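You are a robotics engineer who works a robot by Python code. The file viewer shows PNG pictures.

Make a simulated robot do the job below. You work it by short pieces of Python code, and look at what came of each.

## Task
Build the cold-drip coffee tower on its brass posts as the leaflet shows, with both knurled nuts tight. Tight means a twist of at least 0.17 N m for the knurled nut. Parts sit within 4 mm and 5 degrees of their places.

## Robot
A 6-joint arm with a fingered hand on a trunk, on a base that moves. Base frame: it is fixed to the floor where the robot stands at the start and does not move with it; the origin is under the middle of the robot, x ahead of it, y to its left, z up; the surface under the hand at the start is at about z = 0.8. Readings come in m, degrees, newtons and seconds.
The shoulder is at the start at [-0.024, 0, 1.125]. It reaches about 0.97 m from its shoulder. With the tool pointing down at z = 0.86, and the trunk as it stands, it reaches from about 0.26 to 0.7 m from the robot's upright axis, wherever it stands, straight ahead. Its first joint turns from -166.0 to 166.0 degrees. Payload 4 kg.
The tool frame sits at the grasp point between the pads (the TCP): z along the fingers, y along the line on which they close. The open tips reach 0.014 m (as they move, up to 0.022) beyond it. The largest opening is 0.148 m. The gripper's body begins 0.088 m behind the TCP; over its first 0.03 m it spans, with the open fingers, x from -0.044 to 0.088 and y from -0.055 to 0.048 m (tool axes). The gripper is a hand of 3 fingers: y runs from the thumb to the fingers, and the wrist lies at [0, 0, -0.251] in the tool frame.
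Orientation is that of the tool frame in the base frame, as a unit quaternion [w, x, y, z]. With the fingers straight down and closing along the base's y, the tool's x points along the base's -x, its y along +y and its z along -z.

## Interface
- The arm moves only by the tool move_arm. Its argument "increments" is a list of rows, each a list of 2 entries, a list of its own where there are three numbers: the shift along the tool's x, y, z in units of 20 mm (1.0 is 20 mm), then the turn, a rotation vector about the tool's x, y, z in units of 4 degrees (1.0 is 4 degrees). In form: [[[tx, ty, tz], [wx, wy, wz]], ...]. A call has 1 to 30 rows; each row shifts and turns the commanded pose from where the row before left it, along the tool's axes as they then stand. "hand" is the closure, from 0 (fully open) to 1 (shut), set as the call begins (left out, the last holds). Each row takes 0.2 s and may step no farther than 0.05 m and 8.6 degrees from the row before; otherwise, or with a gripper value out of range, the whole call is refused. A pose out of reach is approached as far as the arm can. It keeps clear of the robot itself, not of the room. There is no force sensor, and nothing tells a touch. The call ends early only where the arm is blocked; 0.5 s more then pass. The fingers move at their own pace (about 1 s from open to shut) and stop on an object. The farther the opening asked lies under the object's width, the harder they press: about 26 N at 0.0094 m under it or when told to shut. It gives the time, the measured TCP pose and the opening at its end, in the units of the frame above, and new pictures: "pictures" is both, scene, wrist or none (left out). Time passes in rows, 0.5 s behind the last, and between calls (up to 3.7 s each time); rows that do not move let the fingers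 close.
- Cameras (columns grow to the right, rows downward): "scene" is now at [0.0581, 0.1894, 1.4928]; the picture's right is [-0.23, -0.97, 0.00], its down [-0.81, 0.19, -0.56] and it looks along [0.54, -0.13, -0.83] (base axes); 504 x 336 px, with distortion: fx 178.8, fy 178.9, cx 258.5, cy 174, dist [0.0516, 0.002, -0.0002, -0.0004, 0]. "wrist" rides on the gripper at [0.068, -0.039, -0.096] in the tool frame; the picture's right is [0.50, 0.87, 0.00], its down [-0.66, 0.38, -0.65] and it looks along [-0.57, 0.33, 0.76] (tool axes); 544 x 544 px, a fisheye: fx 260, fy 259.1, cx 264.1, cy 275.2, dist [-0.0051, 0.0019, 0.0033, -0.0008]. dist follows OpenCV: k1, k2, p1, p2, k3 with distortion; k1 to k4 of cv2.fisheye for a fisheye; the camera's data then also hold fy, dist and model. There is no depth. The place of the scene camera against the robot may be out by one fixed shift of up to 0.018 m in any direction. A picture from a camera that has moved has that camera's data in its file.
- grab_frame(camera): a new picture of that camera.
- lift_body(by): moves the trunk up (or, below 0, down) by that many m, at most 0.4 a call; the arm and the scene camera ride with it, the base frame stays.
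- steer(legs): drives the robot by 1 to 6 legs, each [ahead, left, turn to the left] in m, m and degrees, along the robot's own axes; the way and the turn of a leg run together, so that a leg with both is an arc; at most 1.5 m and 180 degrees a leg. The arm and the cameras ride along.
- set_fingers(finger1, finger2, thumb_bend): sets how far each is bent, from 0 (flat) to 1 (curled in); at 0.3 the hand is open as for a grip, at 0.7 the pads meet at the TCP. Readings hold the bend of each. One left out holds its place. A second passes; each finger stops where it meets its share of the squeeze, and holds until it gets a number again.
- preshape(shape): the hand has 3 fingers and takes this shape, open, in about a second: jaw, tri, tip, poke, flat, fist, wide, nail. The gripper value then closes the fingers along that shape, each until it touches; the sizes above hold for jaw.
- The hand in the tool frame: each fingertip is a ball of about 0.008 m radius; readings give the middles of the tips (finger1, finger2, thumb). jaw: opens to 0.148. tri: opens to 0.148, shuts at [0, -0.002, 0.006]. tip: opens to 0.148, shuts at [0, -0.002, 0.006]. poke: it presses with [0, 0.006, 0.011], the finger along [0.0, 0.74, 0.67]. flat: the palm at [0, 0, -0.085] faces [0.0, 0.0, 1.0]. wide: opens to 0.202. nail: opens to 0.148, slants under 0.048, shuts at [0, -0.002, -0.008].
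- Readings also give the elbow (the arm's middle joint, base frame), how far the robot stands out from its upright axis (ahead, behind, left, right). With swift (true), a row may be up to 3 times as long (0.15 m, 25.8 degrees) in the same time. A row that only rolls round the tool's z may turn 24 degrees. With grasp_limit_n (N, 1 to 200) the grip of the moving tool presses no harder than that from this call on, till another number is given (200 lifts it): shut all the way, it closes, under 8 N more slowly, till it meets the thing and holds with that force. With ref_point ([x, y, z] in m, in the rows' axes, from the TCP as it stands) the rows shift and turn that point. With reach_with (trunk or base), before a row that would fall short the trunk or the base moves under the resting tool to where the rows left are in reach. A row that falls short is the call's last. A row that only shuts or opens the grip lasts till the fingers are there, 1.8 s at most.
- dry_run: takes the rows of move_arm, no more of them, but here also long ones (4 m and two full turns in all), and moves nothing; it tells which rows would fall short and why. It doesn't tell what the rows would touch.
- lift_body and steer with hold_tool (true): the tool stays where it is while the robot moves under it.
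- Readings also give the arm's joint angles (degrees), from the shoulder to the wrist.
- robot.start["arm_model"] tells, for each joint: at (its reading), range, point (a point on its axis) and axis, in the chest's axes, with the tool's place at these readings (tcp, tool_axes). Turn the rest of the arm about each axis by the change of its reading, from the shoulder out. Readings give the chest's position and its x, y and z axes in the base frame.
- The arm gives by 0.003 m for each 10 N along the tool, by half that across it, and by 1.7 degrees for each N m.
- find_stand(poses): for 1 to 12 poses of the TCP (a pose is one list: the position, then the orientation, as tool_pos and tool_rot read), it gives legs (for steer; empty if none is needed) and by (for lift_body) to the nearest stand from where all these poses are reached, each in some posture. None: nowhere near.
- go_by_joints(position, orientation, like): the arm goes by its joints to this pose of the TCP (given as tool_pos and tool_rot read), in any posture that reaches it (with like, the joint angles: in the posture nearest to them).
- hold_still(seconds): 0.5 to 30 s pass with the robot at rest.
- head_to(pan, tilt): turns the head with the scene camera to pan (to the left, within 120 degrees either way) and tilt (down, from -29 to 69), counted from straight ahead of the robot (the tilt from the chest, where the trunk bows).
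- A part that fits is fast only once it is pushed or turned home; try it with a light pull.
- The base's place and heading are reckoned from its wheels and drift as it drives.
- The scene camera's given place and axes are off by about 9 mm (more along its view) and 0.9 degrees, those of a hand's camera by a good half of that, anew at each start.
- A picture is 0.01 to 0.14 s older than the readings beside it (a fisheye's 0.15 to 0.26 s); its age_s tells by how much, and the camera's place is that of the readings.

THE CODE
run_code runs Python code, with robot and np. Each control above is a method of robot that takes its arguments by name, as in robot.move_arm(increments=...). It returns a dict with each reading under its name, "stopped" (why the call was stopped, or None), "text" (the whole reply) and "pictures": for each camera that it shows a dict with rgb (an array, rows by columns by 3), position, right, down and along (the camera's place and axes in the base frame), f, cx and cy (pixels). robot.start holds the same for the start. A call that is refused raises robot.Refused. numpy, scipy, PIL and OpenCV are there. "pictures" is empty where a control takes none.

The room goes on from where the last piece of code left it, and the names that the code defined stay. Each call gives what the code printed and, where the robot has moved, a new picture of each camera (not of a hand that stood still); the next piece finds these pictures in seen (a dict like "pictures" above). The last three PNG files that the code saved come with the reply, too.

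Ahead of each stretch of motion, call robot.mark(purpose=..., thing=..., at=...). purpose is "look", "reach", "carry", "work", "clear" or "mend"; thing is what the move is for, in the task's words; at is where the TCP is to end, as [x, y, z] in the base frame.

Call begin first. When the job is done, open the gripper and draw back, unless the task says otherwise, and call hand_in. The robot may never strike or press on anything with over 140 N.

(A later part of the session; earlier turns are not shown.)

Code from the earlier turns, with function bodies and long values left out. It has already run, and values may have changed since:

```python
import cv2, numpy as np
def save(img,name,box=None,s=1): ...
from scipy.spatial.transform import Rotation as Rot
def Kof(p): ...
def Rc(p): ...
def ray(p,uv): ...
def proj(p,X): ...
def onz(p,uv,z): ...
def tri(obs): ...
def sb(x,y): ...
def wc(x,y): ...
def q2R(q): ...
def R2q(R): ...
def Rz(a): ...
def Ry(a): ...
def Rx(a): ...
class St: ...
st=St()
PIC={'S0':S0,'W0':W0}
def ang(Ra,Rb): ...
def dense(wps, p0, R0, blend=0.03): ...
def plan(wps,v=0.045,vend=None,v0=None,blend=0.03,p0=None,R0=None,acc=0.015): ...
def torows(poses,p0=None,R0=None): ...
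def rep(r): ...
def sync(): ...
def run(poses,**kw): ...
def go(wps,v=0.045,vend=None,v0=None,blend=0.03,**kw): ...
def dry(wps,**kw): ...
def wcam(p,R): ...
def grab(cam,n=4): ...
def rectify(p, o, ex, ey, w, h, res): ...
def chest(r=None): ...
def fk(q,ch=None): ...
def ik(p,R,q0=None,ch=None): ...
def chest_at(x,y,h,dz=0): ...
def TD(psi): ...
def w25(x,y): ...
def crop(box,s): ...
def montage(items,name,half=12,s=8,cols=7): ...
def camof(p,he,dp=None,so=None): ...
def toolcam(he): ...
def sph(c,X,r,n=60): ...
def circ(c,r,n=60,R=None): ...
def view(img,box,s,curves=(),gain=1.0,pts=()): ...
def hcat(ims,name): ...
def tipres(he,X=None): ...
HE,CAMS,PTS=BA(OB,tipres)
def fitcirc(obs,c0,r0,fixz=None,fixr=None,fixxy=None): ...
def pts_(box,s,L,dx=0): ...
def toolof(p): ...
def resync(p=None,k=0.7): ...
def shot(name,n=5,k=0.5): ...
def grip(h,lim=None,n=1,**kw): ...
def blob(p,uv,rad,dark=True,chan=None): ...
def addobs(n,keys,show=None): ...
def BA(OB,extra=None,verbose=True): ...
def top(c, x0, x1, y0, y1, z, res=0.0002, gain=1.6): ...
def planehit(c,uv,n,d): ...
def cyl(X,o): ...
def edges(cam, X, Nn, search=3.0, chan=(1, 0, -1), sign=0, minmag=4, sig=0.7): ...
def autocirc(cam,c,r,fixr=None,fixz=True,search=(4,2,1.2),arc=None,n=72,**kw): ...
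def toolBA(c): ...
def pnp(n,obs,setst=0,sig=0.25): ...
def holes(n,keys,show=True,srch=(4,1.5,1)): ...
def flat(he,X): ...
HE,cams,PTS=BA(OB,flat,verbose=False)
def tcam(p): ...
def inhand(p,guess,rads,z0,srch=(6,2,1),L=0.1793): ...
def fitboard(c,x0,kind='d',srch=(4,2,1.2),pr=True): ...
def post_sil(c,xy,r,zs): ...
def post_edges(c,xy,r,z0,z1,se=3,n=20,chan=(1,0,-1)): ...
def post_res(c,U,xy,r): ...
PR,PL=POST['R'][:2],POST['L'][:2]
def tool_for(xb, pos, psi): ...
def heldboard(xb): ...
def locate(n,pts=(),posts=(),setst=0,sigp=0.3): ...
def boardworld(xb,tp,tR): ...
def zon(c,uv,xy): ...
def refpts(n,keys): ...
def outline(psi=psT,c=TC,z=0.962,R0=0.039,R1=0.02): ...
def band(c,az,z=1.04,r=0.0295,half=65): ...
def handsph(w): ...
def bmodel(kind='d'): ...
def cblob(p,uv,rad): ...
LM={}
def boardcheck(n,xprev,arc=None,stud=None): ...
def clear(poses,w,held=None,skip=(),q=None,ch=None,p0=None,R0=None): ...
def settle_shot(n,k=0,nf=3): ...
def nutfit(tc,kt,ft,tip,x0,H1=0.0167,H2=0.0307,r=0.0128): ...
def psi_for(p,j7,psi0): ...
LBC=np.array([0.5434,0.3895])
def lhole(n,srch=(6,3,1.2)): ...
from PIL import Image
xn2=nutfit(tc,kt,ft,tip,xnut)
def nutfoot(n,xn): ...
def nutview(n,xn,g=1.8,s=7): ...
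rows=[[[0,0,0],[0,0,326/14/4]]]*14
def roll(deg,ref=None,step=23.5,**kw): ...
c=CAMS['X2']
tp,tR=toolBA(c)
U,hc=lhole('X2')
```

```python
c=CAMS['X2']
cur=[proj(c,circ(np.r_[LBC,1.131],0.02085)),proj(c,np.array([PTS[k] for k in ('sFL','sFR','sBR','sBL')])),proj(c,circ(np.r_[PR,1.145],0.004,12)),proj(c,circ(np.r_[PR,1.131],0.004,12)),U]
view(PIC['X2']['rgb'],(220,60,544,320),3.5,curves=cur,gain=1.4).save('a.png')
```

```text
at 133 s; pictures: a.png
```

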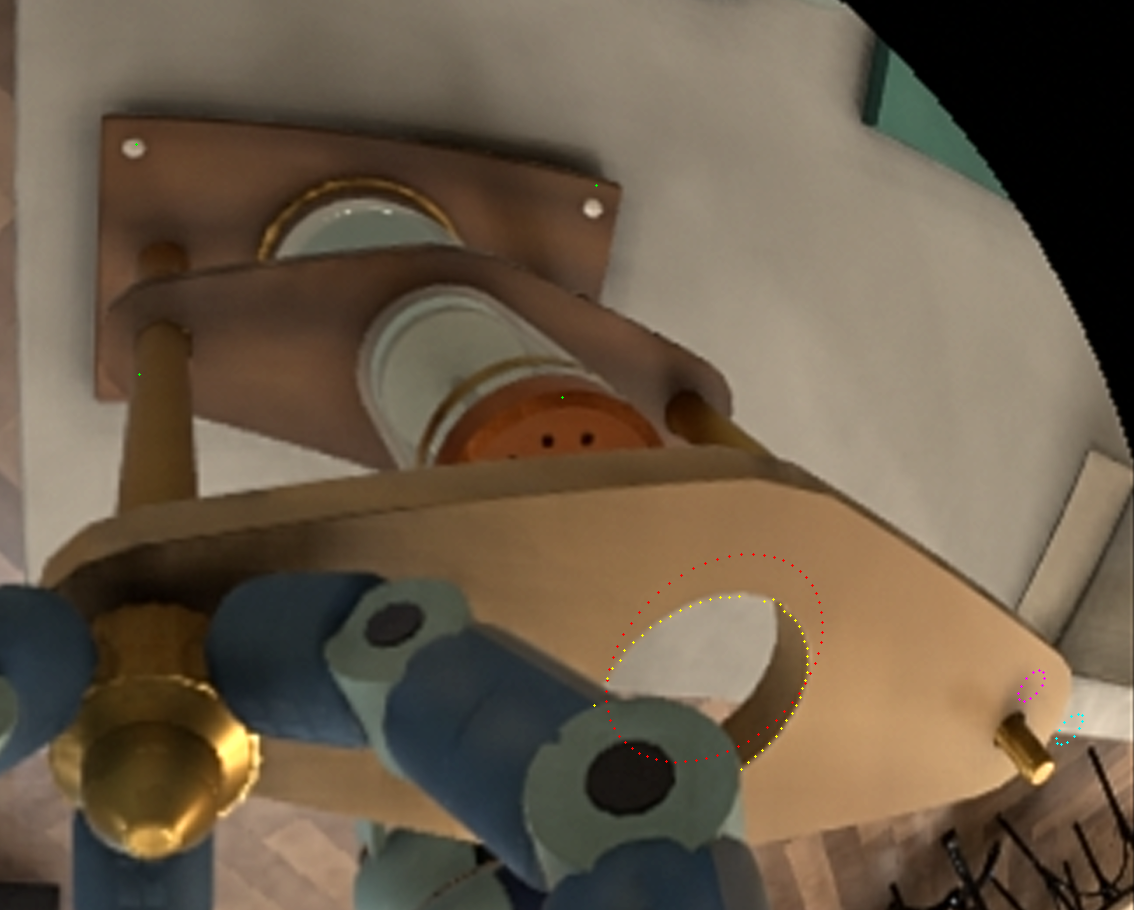

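```python
print(LM, {k:PTS[k] for k in PTS})
def topview(c,z,x0,x1,y0,y1,s=1000,gain=1.3):
    xs=np.linspace(x1,x0,int((x1-x0)*s)); ys=np.linspace(y1,y0,int((y1-y0)*s))
    X=np.stack(np.meshgrid(xs,ys,indexing='ij'),-1).reshape(-1,2); U=proj(c,np.c_[X,np.full(len(X),z)]).reshape(len(xs),len(ys),2).astype(np.float32)
    im=cv2.remap(c['rgb'],U[...,0],U[...,1],cv2.INTER_CUBIC)
    return Image.fromarray(np.clip(im*gain,0,255).astype(np.uint8))
hcat([topview(CAMS[k],0.7995,0.3,0.9,0.0,0.62,s=900) for k in ('X1','X2')],'a.png')
s=grab('scene',3); PIC['S3']=s
view(s['rgb'],(140,90,300,250),6,gain=1.3).save('b.png')
```

```text
{'nL': array([0.4226, 0.434 , 0.813 ]), 'nR': array([0.374 , 0.2546, 0.813 ]), 'lid': array([0.797 , 0.4283, 0.812 ])} {'lL': array([0.479 , 0.2034, 0.8111]), 'lR': array([0.4607, 0.0243, 0.811 ]), 'dL': array([0.5698, 0.0733, 0.8111]), 'sFR': array([0.4808, 0.2897, 0.821 ]), 'sFL': array([0.4963, 0.4976, 0.821 ]), 'sBR': array([0.59  , 0.2809, 0.8209]), 'or': array([ 0.422 , -0.1054,  0.8196]), 'ft': array([0.3628, 0.1278, 0.8718]), 'lf': array([ 0.3289, -0.1683,  0.8063]), 'g1': array([0.6704, 0.1162, 0.8158]), 'dR': array([ 0.5653, -0.1061,  0.8112]), 'dC': array([ 0.5676, -0.0163,  0.8111]), 'lC': array([0.4698, 0.1138, 0.811 ]), 'sBL': array([0.6055, 0.4888, 0.821 ])}
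at 133 s; pictures: a.png, b.png
```

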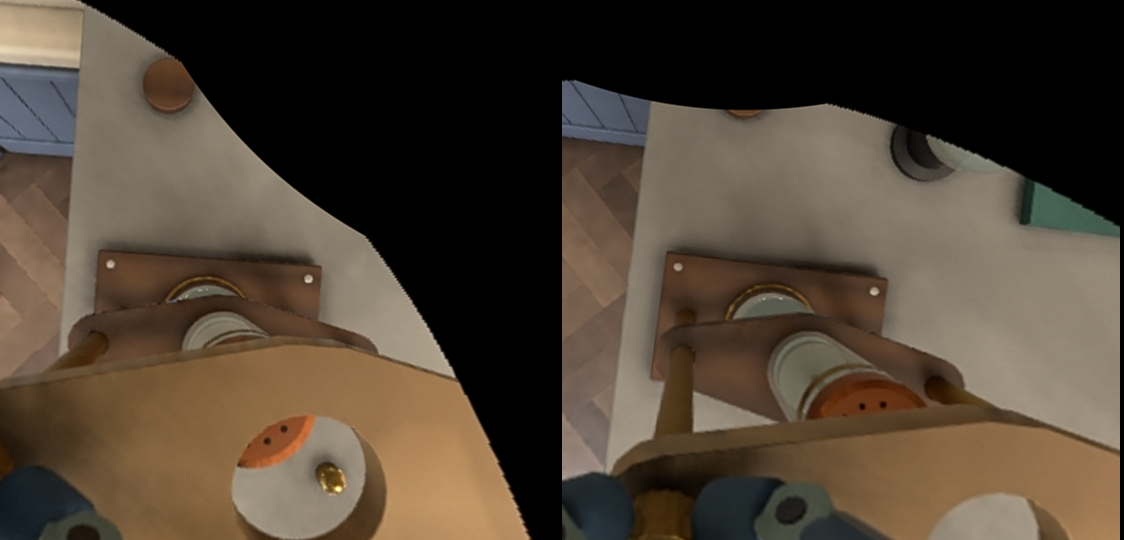

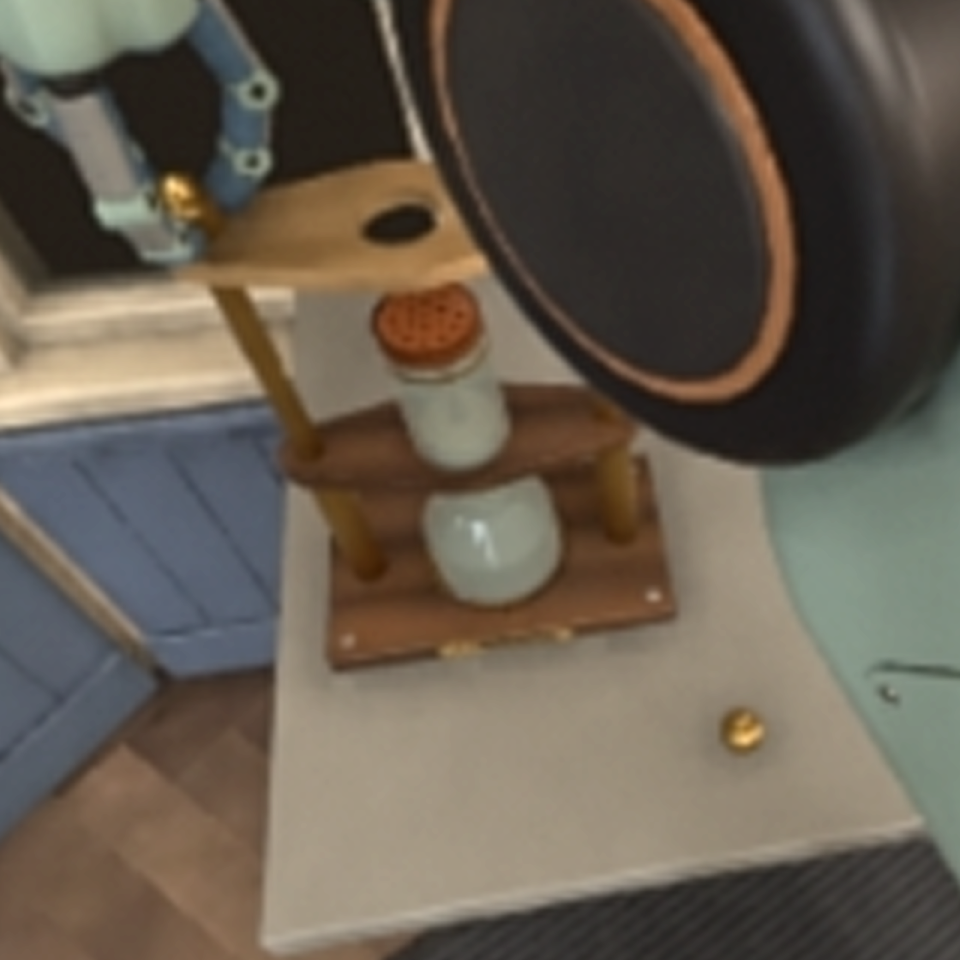

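```python
g=robot.grab_frame(camera='wrist'); print(g['text'][:600], g['pictures']['wrist'].get('age_s'))
r=robot.hold_still(seconds=0.5); rep(r)
p=settle_shot('X3'); U,hc=lhole('X3')
```

```text
taken 0.216
t=133.8 pos [0.5526 0.4819 1.1518] err mm [0.1 1.4 3.8] rot err [ 0.33 -0.1  -0.15] w 0.0216 J [-33.7, 33.4, 0.0, 54.2, -4.1, 85.7, 158.1] stopped None
cam-tool err [-2.4  0.4  2.9] [ 0.3  -0.28  0.05]
mid hole (array([0.5407, 0.3896, 1.131 ]), 0.0209, 0.26) (array([0.541 , 0.39  , 1.1315]), 0.0209, 0.25)
at 134 s; pictures: scene, wrist
```

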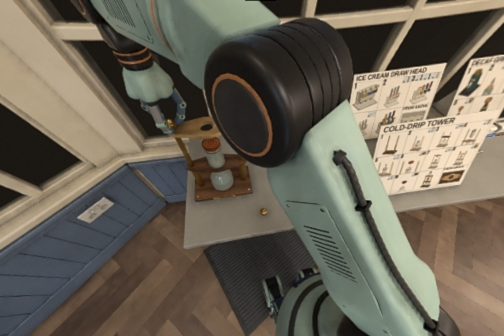

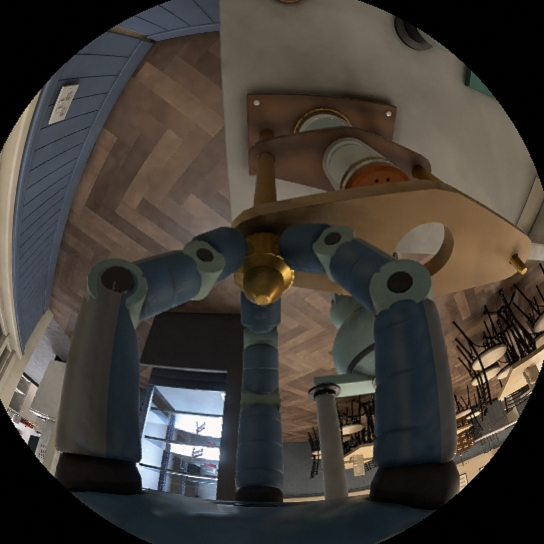

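```python
Z0=[[0,0,0],[0,0,0]]
def rollback(deg,shift=(0,0,0),h=0.74,tail=1):
    n=int(np.ceil(abs(deg)/23.8)); sh=np.array(shift,float)
    rows=[[(st.R.T@sh/0.02).tolist(),[0,0,0]]]+[[[0,0,0],[0,0,-deg/n/4]]]*n+[Z0]*tail
    r=robot.move_arm(increments=rows,hand=h)
    st.p=st.p+sh; st.R=st.R@Rot.from_rotvec([0,0,np.radians(-deg)]).as_matrix(); rep(r); print(r['fingertips'])
    if r['stopped']: print(r['text'])
    return r
robot.mark(purpose='work',thing='left knurled nut',at=[0.5511,0.4803,1.150])
sh=st.R@np.array([-0.0009,0.0012,0]); print(sh)
r=rollback(322,sh)
p=settle_shot('X4'); U,hc=lhole('X4'); print(toolBA(CAMS['X4'])[0])
nutview('X4',np.array([0,0,-0.014])).save('a.png')
```

```text
[-0.0014 -0.0005  0.    ]
t=137.4 pos [0.5507 0.4798 1.1502] err mm [-0.4 -0.3  2.2] rot err [ 0.09 -0.07 -0.09] w 0.0378 J [-33.6, 33.1, 0.0, 55.0, -4.1, 85.4, -163.8] stopped None
[[0.023, 0.0136, 0.0062], [-0.0238, 0.0138, 0.006], [0.0003, -0.0265, 0.006]]
cam-tool err [-0.2 -0.8  1.5] [ 0.1  -0.04  0.  ]
mid hole (array([0.5423, 0.39  , 1.131 ]), 0.0209, 0.32) (array([0.5427, 0.3902, 1.1315]), 0.0209, 0.27)
[0.5509 0.4792 1.1495]
at 137 s; pictures: scene, wrist, a.png
```

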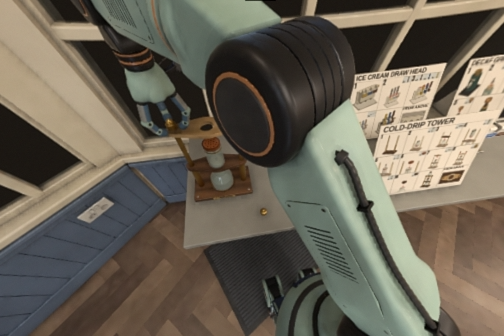

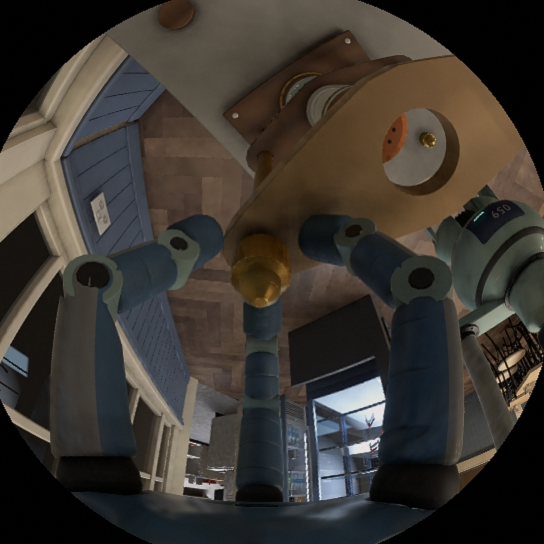

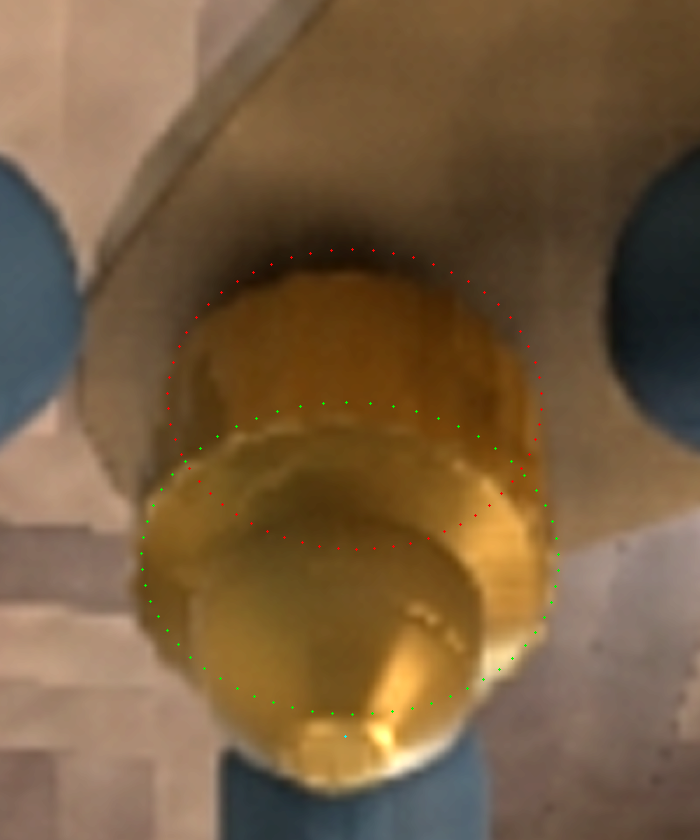

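```python
cc=crop((212,195,312,315),7)
ft=[cc(*a) for a in [(340,270),(270,283),(410,277),(205,315),(480,312)]]
kt=[cc(*a) for a in [(345,420),(250,432),(440,447),(133,560),(548,570),(190,462),(505,495)]]
x4=nutfit(tcam(PIC['X4']),kt,ft,np.array(cc(335,757)),xn2)
print(nutfoot('X4',x4), st.p)
```

```text
nut foot [ -0.1  -1.3 -13.5] [-0.4 -0.5  0.4  0.2 -0.3 -0.6  0.8  0.4  0.6 -0.1 -0.1 -0.4 -0.4 -0.1]
[0.5506 0.4805 1.136 ] [0.5511 0.4801 1.148 ]
at 137 s; pictures: none, as the robot has not moved
```

```python
def stroke(deg,ref=(0,0,0),lim=26,wait=1,tail=0,step=23.8):
    n=int(np.ceil(abs(deg)/step)); rows=[Z0]*wait+[[[0,0,0],[0,0,deg/n/4]]]*n+[Z0]*tail
    kw={}
    if np.linalg.norm(ref)>0: kw['ref_point']=list(map(float,ref))
    r=robot.move_arm(increments=rows,hand=1.0,grasp_limit_n=lim,**kw)
    Rn=st.R@Rot.from_rotvec([0,0,np.radians(deg)]).as_matrix()
    st.p=st.p+st.R@np.array(ref)-Rn@np.array(ref); st.R=Rn; rep(r); print(r['fingertips'])
    if r['stopped']: print(r['text'])
    return r
robot.mark(purpose='work',thing='left knurled nut',at=[0.551,0.481,1.149])
ref=np.array([-0.0010,0.0,0])
r=stroke(326,ref,wait=2,tail=1)
p=settle_shot('X5'); U,hc=lhole('X5'); print(toolBA(CAMS['X5'])[0])
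nutview('X5',x4).save('a.png')
```

```text
t=141.5 pos [0.5514 0.4799 1.1478] err mm [-0.2 -0.5 -0.2] rot err [ 0.01  0.36 -0.5 ] w 0.0207 J [-33.6, 33.5, 0.0, 54.6, -4.0, 85.8, 162.4] stopped None
[[0.0135, 0.0091, 0.0054], [-0.0148, 0.0101, 0.0063], [0.0009, -0.0179, 0.0045]]
cam-tool err [-1.3 -0.5 -0.9] [-0.07  0.24 -0.34]
mid hole (array([0.5365, 0.391 , 1.131 ]), 0.0209, 0.25) (array([0.5367, 0.3912, 1.1313]), 0.0209, 0.25)
[0.5503 0.4799 1.1472]
at 141 s; pictures: scene, wrist, a.png
```

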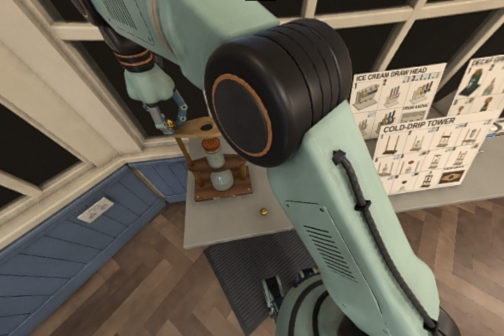

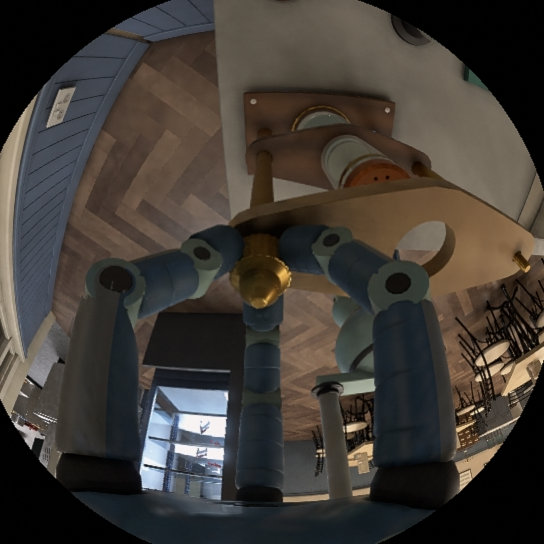

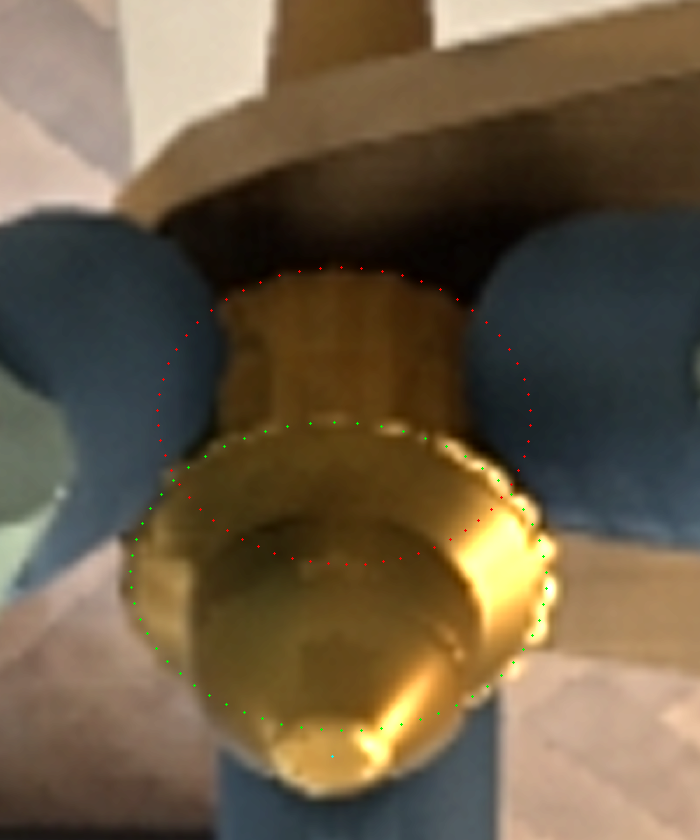

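```python
robot.mark(purpose='work',thing='left knurled nut',at=[0.551,0.481,1.150])
tgt=np.array([0.5509,0.4809,1.148])
r=rollback(326,tgt-st.p)
p=settle_shot('X6'); U,hc=lhole('X6'); print(toolBA(CAMS['X6'])[0])
nutview('X6',np.array([0,0,-0.016])).save('a.png')
```

```text
t=145.6 pos [0.5506 0.4813 1.1495] err mm [-0.3  0.4  1.5] rot err [0.04 0.25 0.07] w 0.0393 J [-33.7, 33.4, 0.0, 54.5, -4.1, 85.9, -164.0] stopped None
[[0.0244, 0.0137, 0.0057], [-0.0239, 0.0137, 0.006], [0.0002, -0.0281, 0.0053]]
cam-tool err [-1.5  1.7  1.1] [-0.03  0.13  0.14]
mid hole (array([0.5463, 0.3918, 1.131 ]), 0.0209, 0.35) (array([0.5466, 0.392 , 1.1315]), 0.0209, 0.3)
[0.5494 0.4826 1.1491]
at 146 s; pictures: scene, wrist, a.png
```

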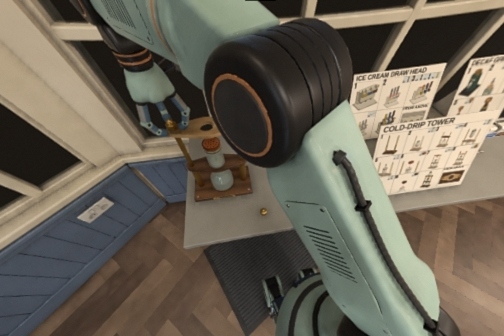

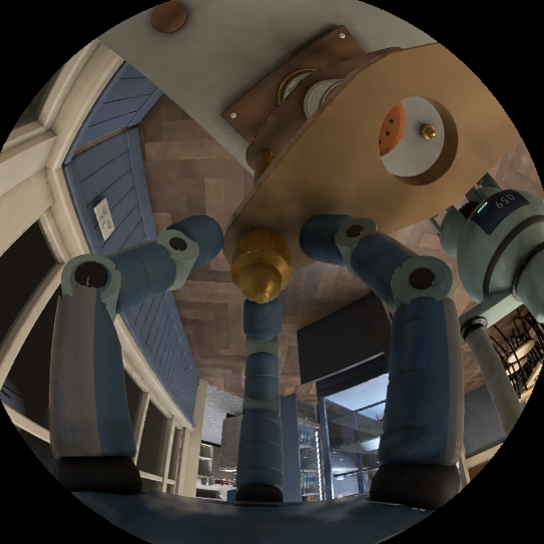

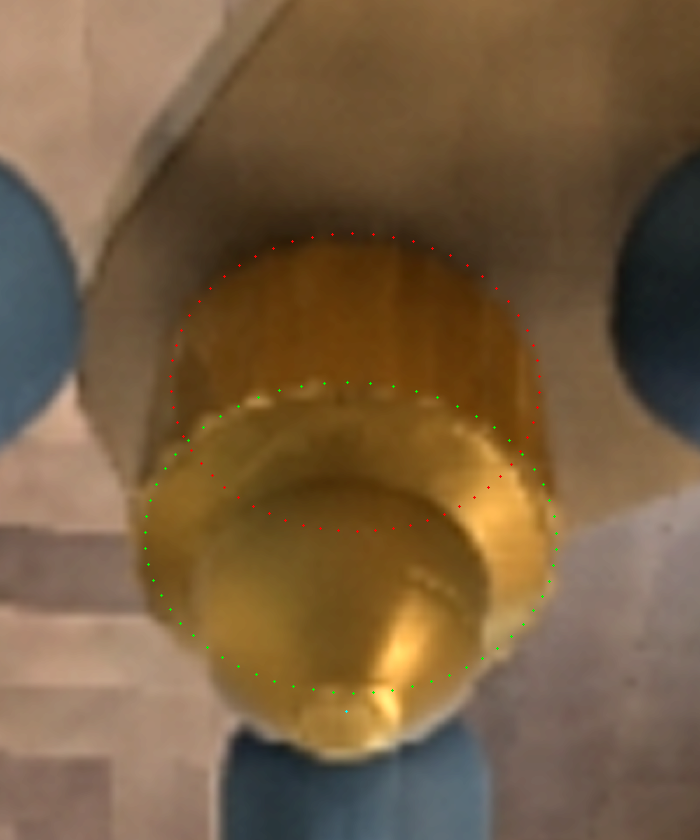

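```python
robot.mark(purpose='work',thing='left knurled nut',at=[0.551,0.481,1.148])
ref=np.array([-0.0005,0.0,0])
J0=st.r['joint angles']
r=stroke(238,ref,wait=2,tail=0)
J=r['joint angles']; print('turned',J[6]+J[0]-J0[6]-J0[0])
p=settle_shot('X7'); print(toolBA(CAMS['X7'])[0])
nutview('X7',np.array([0,-0.0005,-0.0155])).save('a.png')
```

```text
t=149.4 pos [0.5511 0.4829 1.149 ] err mm [0.  1.1 1. ] rot err [ 0.    0.   -0.21] w 0.0208 J [-33.9, 33.4, 0.0, 54.7, -4.3, 85.6, 74.6] stopped None
[[0.0153, 0.0101, 0.0053], [-0.0159, 0.0093, 0.0057], [0.0005, -0.0177, 0.0044]]
turned 238.39999999999998
cam-tool err [-0.4  1.2 -0.3] [-0.05  0.05 -0.19]
[0.5507 0.483  1.1477]
at 149 s; pictures: scene, wrist, a.png
```

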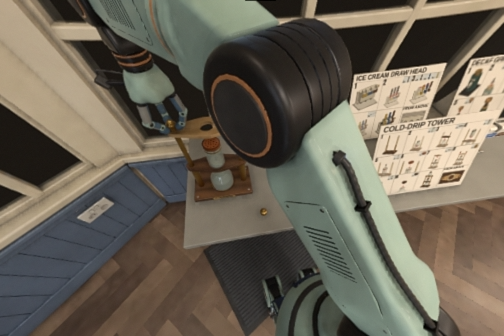

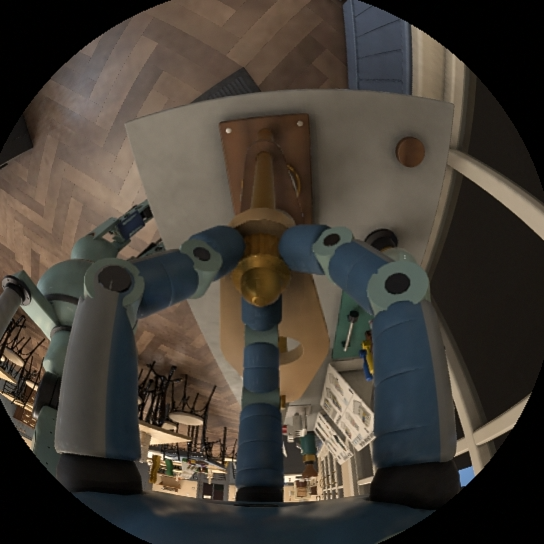

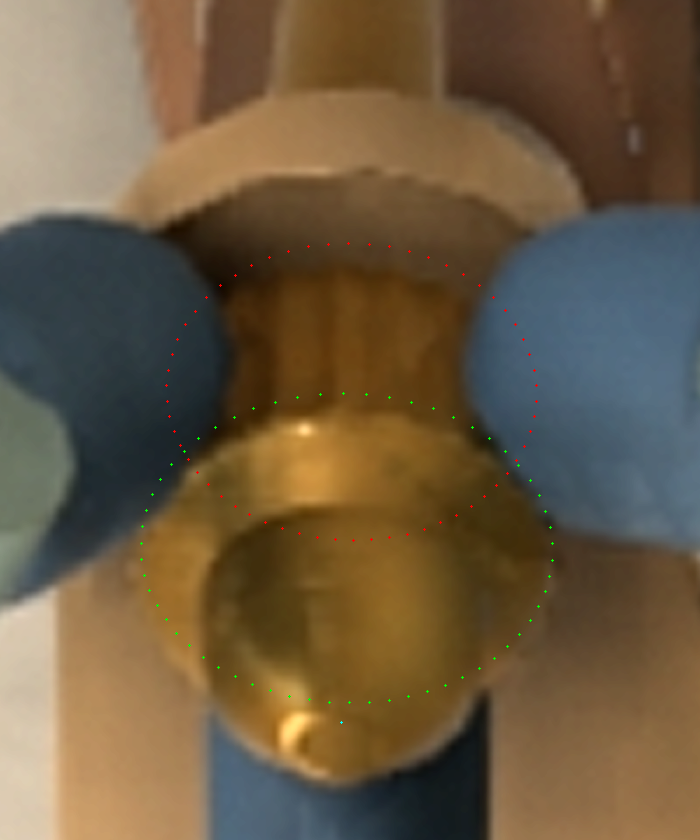

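```python
robot.mark(purpose='work',thing='left knurled nut',at=[0.551,0.481,1.148])
r=roll(88,ref=ref,step=15)
J=r['joint angles']; print('turned',J[6]+J[0]-J0[6]-J0[0])
p=settle_shot('X8'); print(toolBA(CAMS['X8'])[0]); U,hc=lhole('X8')
hcat([nutview(k,x4,s=6) for k in ('X5','X8')],'a.png')
```

```text
t=151.1 pos [0.5515 0.4812 1.1468] err mm [ 0.4  0.1 -1.2] rot err [ 0.07 -0.15 -0.39] w 0.0209 J [-33.7, 33.3, 0.0, 54.9, -4.2, 85.3, 162.5] stopped None
[[0.0153, 0.0101, 0.0053], [-0.0159, 0.0093, 0.0057], [0.0005, -0.0177, 0.0044]]
turned 326.5
cam-tool err [-0.5 -1.2 -0.3] [ 0.19 -0.19 -0.26]
[0.5506 0.4799 1.1477]
mid hole (array([0.5379, 0.3899, 1.131 ]), 0.0209, 0.31) (array([0.5379, 0.3899, 1.1311]), 0.0209, 0.31)
at 151 s; pictures: scene, wrist, a.png
```

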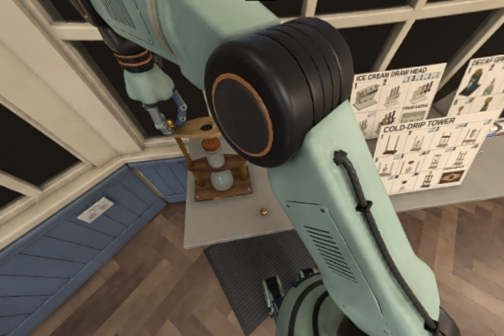

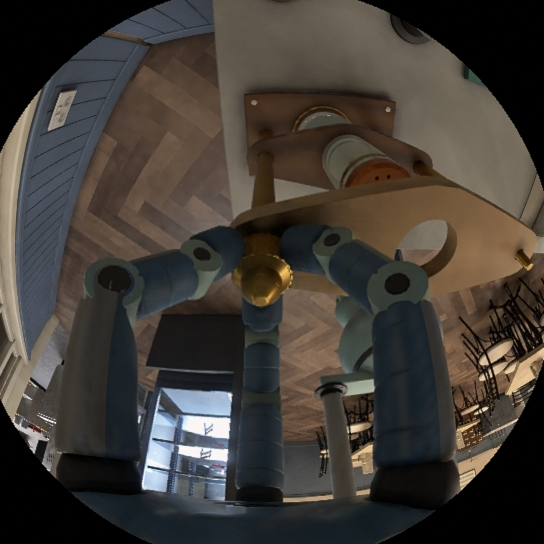

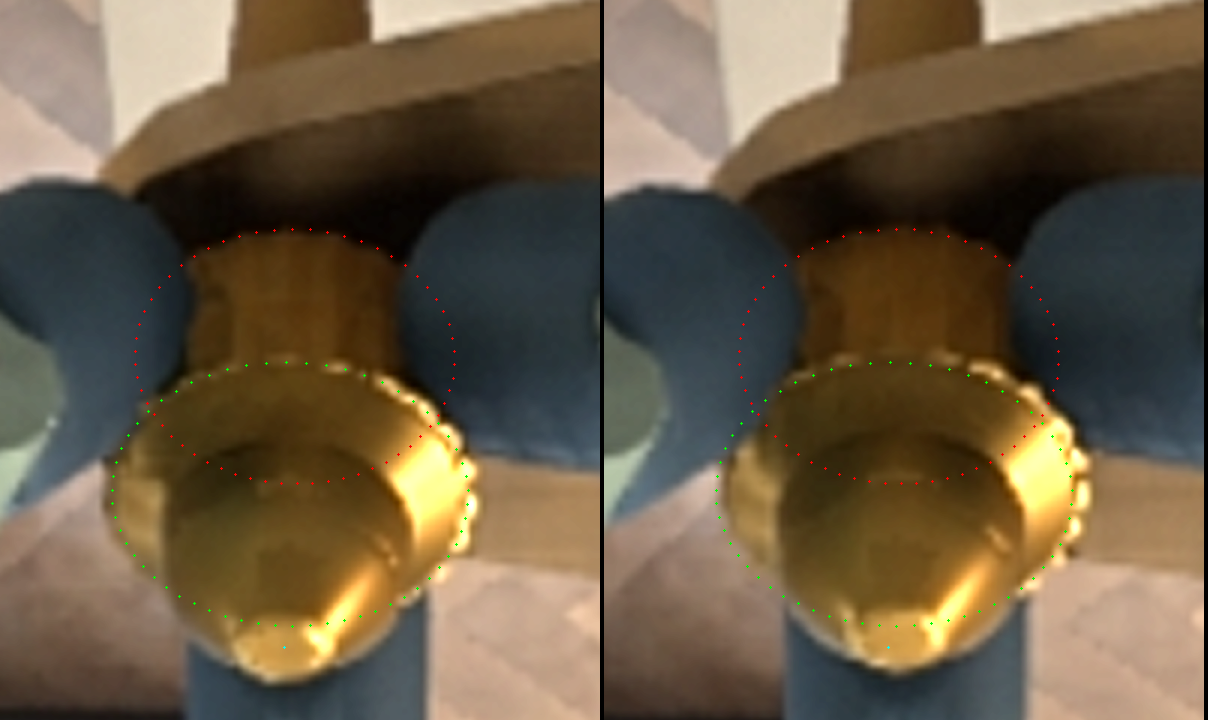

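```python
robot.mark(purpose='work',thing='left knurled nut',at=[0.551,0.481,1.149])
tgt=np.array([0.5508,0.4813,1.148])
r=rollback(326,tgt-st.p,tail=0)
p=settle_shot('X9'); print(toolBA(CAMS['X9'])[0])
J0=st.r['joint angles']
r=stroke(326,(0,0,0),wait=2,tail=0)
J=r['joint angles']; print('turned',J[6]+J[0]-J0[6]-J0[0])
p=settle_shot('Xa'); print(toolBA(CAMS['Xa'])[0])
hcat([nutview(k,x4,s=5) for k in ('X6','X9')],'a.png'); hcat([nutview(k,x4,s=5) for k in ('X8','Xa')],'b.png')
```

```text
t=155.3 pos [0.5497 0.481  1.1492] err mm [-1.1 -0.3  1.2] rot err [ 0.07  0.09 -0.18] w 0.0384 J [-33.7, 33.2, 0.0, 55.0, -4.1, 85.5, -163.8] stopped None
[[0.0234, 0.0137, 0.0058], [-0.0241, 0.0144, 0.0063], [-0.0004, -0.0267, 0.0056]]
cam-tool err [-1.6 -1.   3.2] [ 0.11 -0.01  0.04]
[0.5492 0.4803 1.1512]
t=160.0 pos [0.5504 0.4821 1.1478] err mm [-0.4  0.8 -0.2] rot err [ 0.11 -0.04 -0.39] w 0.0213 J [-33.8, 33.2, 0.0, 55.2, -4.2, 85.3, 162.5] stopped None
[[0.0155, 0.0082, 0.0054], [-0.0154, 0.0077, 0.0049], [-0.0001, -0.0167, 0.005]]
turned 326.2
cam-tool err [-0.9  0.3  0.8] [ 0.04 -0.11 -0.19]
[0.5499 0.4816 1.1488]
at 160 s; pictures: scene, wrist, a.png, b.png
```

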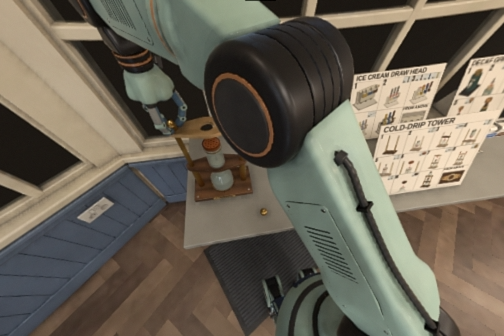

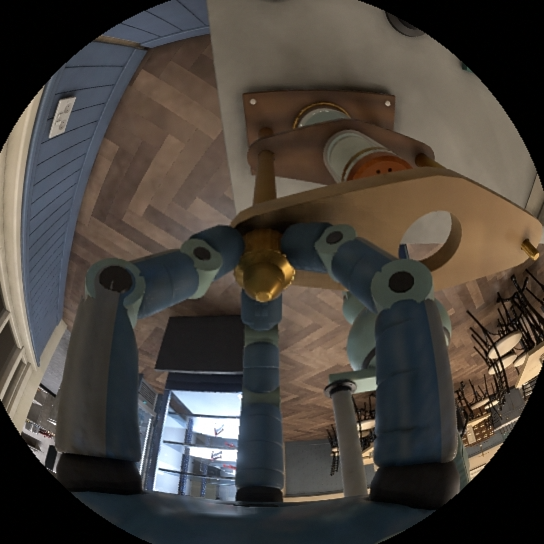

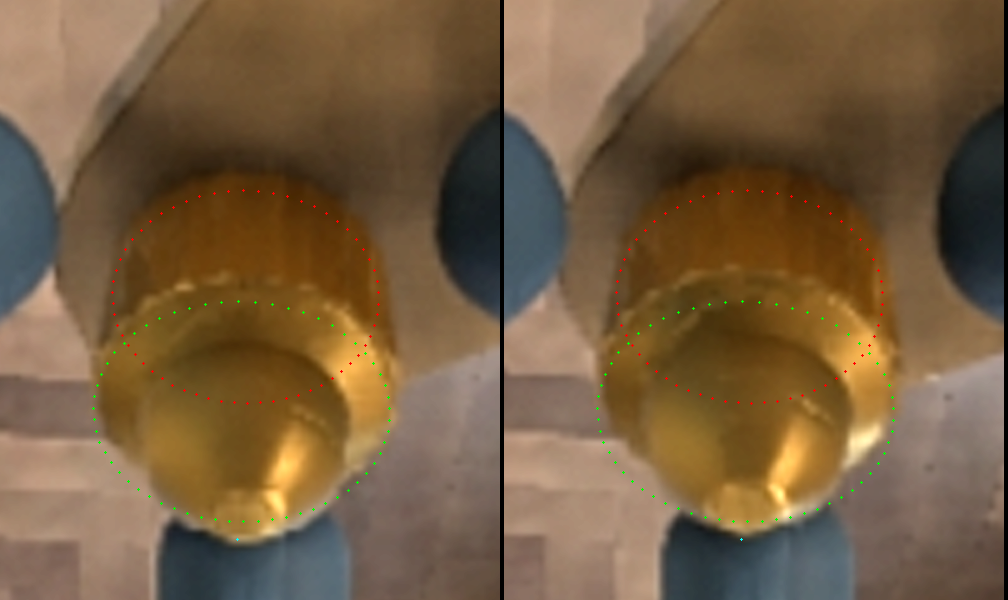

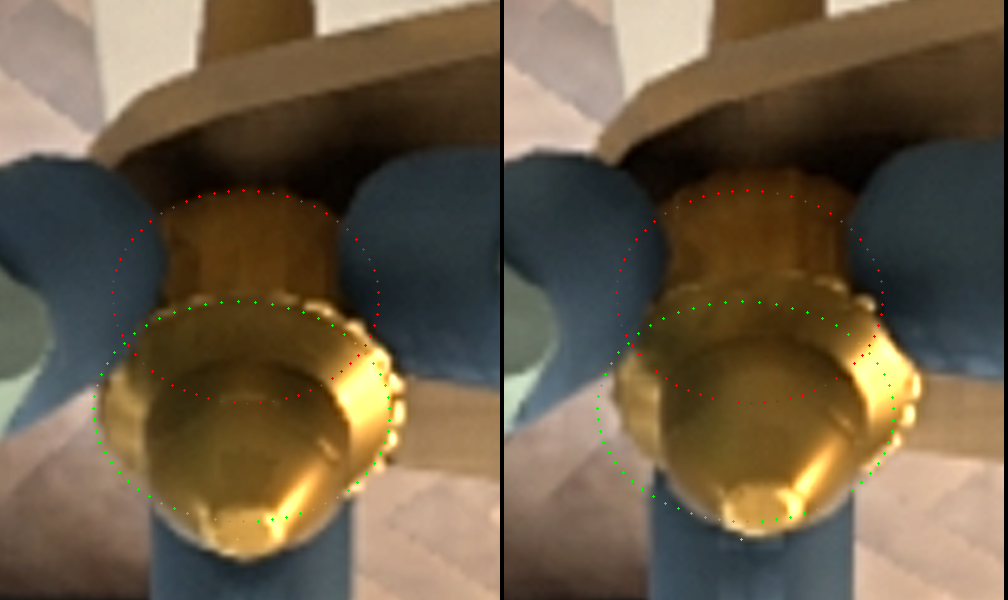

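```python
robot.mark(purpose='work',thing='left knurled nut',at=[0.551,0.481,1.149])
r=rollback(326,(0,0,0),tail=1)
p=settle_shot('Xb'); print(toolBA(CAMS['Xb'])[0]); U,hc=lhole('Xb')
hcat([view(PIC[k]['rgb'],(212,195,312,315),5,gain=2.2) for k in ('X4','X6')],'a.png');hcat([view(PIC[k]['rgb'],(212,195,312,315),5,gain=2.2) for k in ('X9','Xb')],'b.png')
```

```text
t=164.2 pos [0.5503 0.4819 1.151 ] err mm [-0.5  0.6  3. ] rot err [-0.02  0.16 -0.18] w 0.0396 J [-33.8, 33.5, 0.0, 54.2, -4.1, 86.1, -163.8] stopped None
[[0.0231, 0.0129, 0.0049], [-0.0225, 0.0134, 0.0052], [-0.0004, -0.0272, 0.0061]]
cam-tool err [-0.2  0.3  1.4] [0.01 0.11 0.07]
[0.5506 0.4816 1.1494]
mid hole (array([0.5439, 0.3911, 1.131 ]), 0.0209, 0.26) (array([0.5441, 0.3913, 1.1314]), 0.0209, 0.22)
at 164 s; pictures: scene, wrist, a.png, b.png
```

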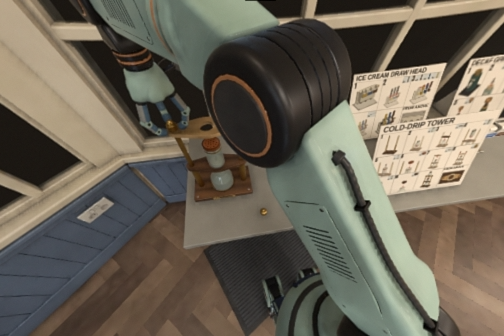

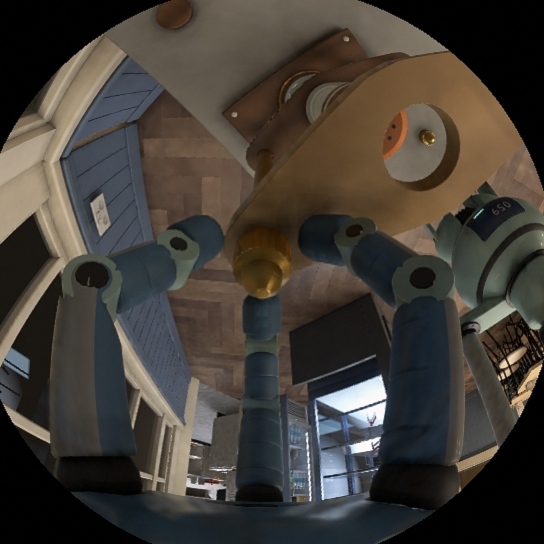

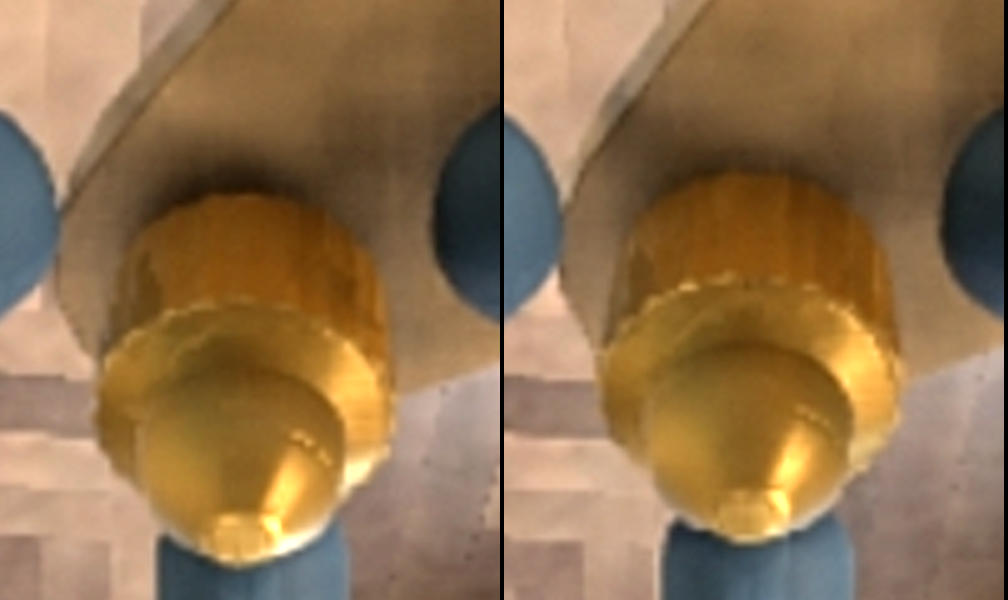

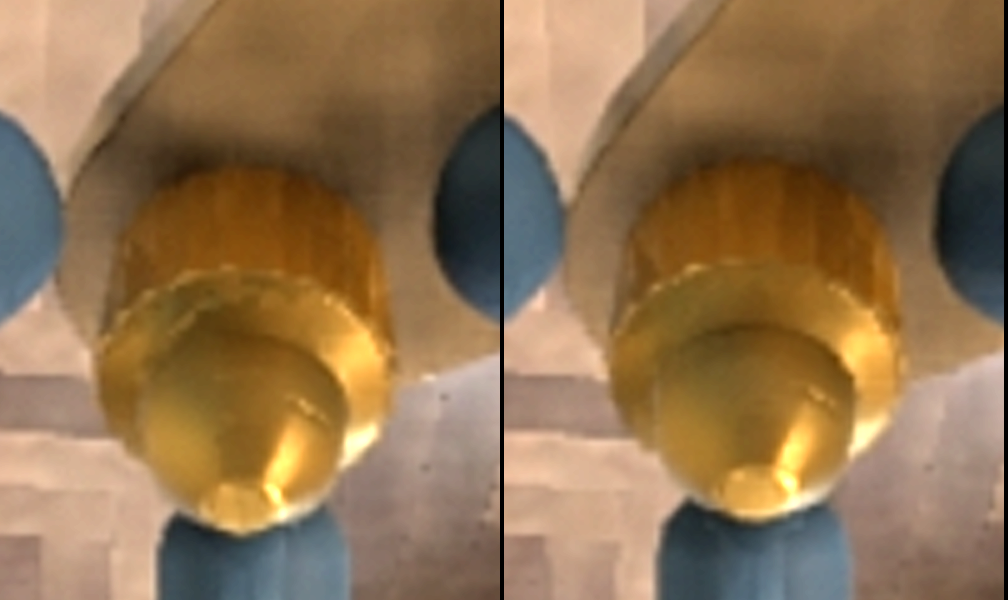

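```python
robot.mark(purpose='work',thing='left knurled nut',at=[0.551,0.481,1.148])
J0=st.r['joint angles']; cum=120
r=stroke(120,(0,0,0),wait=2,tail=0,step=15)
J=r['joint angles']; print('turned',J[6]+J[0]-J0[6]-J0[0],'of',cum)
p=settle_shot('Xc'); print(toolBA(CAMS['Xc'])[0])
hcat([view(PIC[k]['rgb'],(212,195,312,315),5,gain=2.2) for k in ('Xa','Xc')],'b.png')
```

```text
t=167.3 pos [0.5513 0.4801 1.1499] err mm [ 0.5 -1.2  1.9] rot err [-0.14 -0.22 -0.24] w 0.0222 J [-33.8, 33.0, 0.0, 55.3, -4.4, 85.2, -43.5] stopped None
[[0.0153, 0.0092, 0.0052], [-0.0162, 0.0086, 0.0047], [0.0, -0.0166, 0.0052]]
turned 120.30000000000001 of 120
cam-tool err [-0.9 -1.4  1.3] [-0.09 -0.05 -0.12]
[0.5499 0.4798 1.1493]
at 167 s; pictures: scene, wrist, b.png
```

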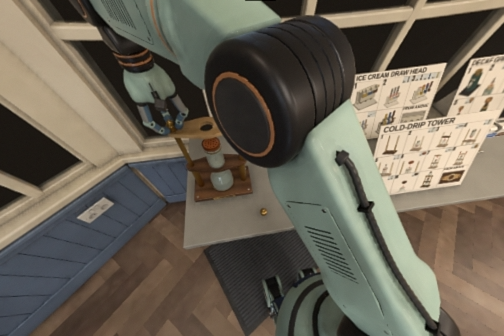

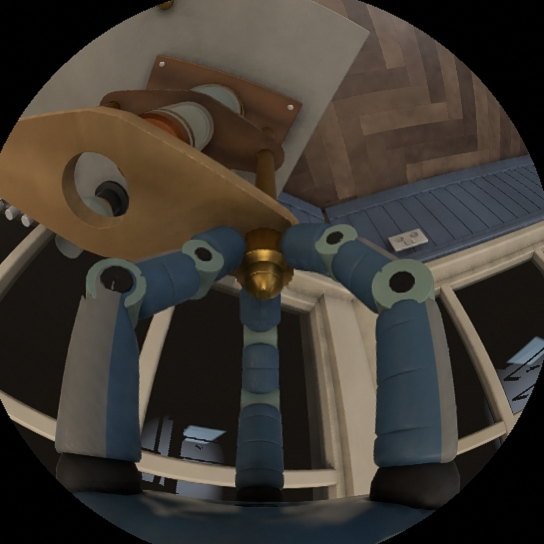

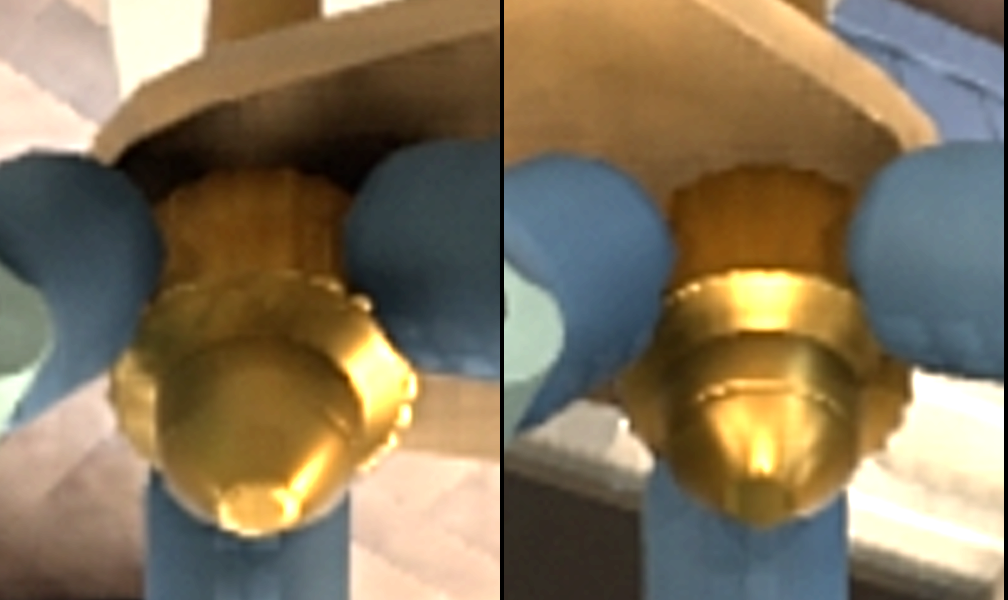

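```python
robot.mark(purpose='work',thing='left knurled nut',at=[0.551,0.481,1.148])
cum+=102
r=roll(102,step=15)
J=r['joint angles']; print('turned',J[6]+J[0]-J0[6]-J0[0],'of',cum)
p=settle_shot('Xd',nf=6); print(toolBA(CAMS['Xd'])[0])
hcat([view(PIC[k]['rgb'],(227,220,302,305),7,gain=2.0) for k in ('Xc','Xd')],'b.png')
```

```text
t=169.3 pos [0.5483 0.4782 1.1482] err mm [-2.5 -3.1  0.2] rot err [-0.12  0.19  0.01] w 0.0222 J [-33.8, 33.2, 0.0, 55.2, -4.3, 85.7, 58.3] stopped None
[[0.0191, 0.0066, 0.005], [-0.0127, 0.0105, 0.0033], [0.0, -0.0166, 0.0052]]
turned 222.10000000000002 of 222
cam-tool err [-3.1 -1.6  0.1] [-0.11  0.3   0.09]
[0.5477 0.4797 1.1481]
at 169 s; pictures: scene, wrist, b.png
```

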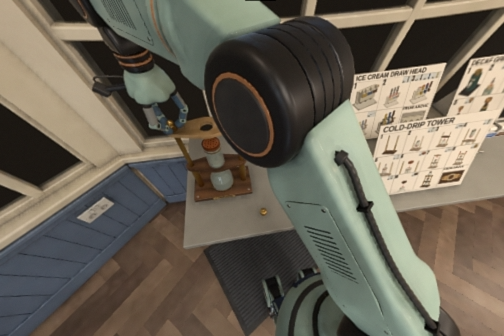

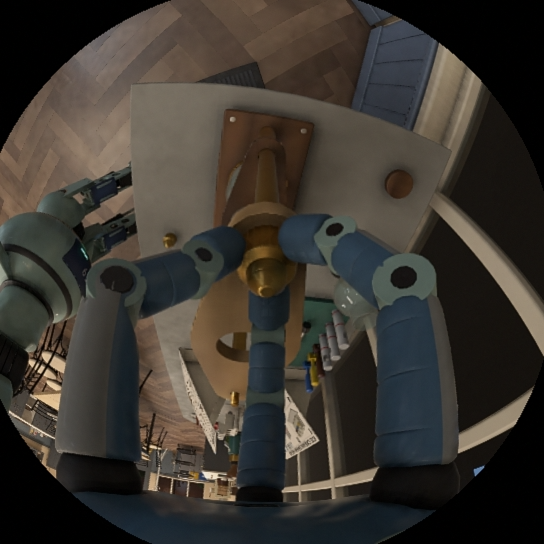

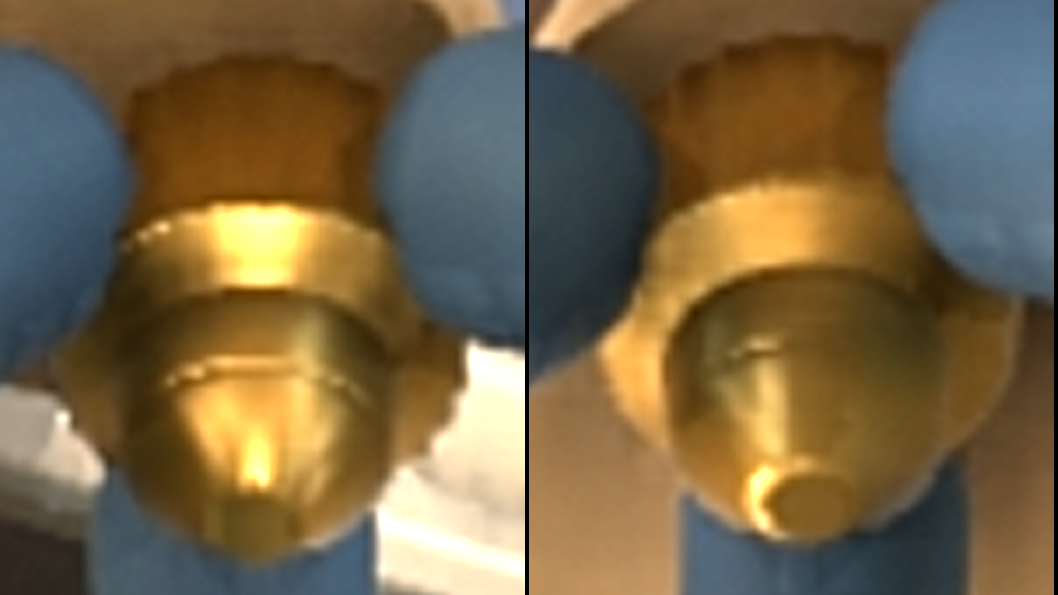

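```python
robot.mark(purpose='work',thing='left knurled nut',at=[0.551,0.481,1.148])
cum+=24
r=roll(24,step=8)
J=r['joint angles']; print('turned',J[6]+J[0]-J0[6]-J0[0],'of',cum, r['bend'])
p=settle_shot('Xe',nf=6); print(toolBA(CAMS['Xe'])[0])
hcat([view(PIC[k]['rgb'],(227,220,302,305),7,gain=2.0) for k in ('Xd','Xe')],'b.png')
```

```text
t=170.3 pos [0.5499 0.4815 1.1492] err mm [-0.9  0.2  1.2] rot err [-0.12  0.32  0.09] w 0.0224 J [-33.8, 33.4, 0.0, 54.8, -4.0, 85.8, 82.1] stopped None
[[0.0168, 0.005, 0.0036], [-0.0136, 0.0114, 0.0053], [0.0, -0.0166, 0.0052]]
turned 245.90000000000003 of 246 [0.66, 0.66, 0.65]
cam-tool err [-1.9 -1.5 -0.1] [-0.02  0.38  0.18]
[0.5489 0.4798 1.1479]
at 170 s; pictures: scene, wrist, b.png
```

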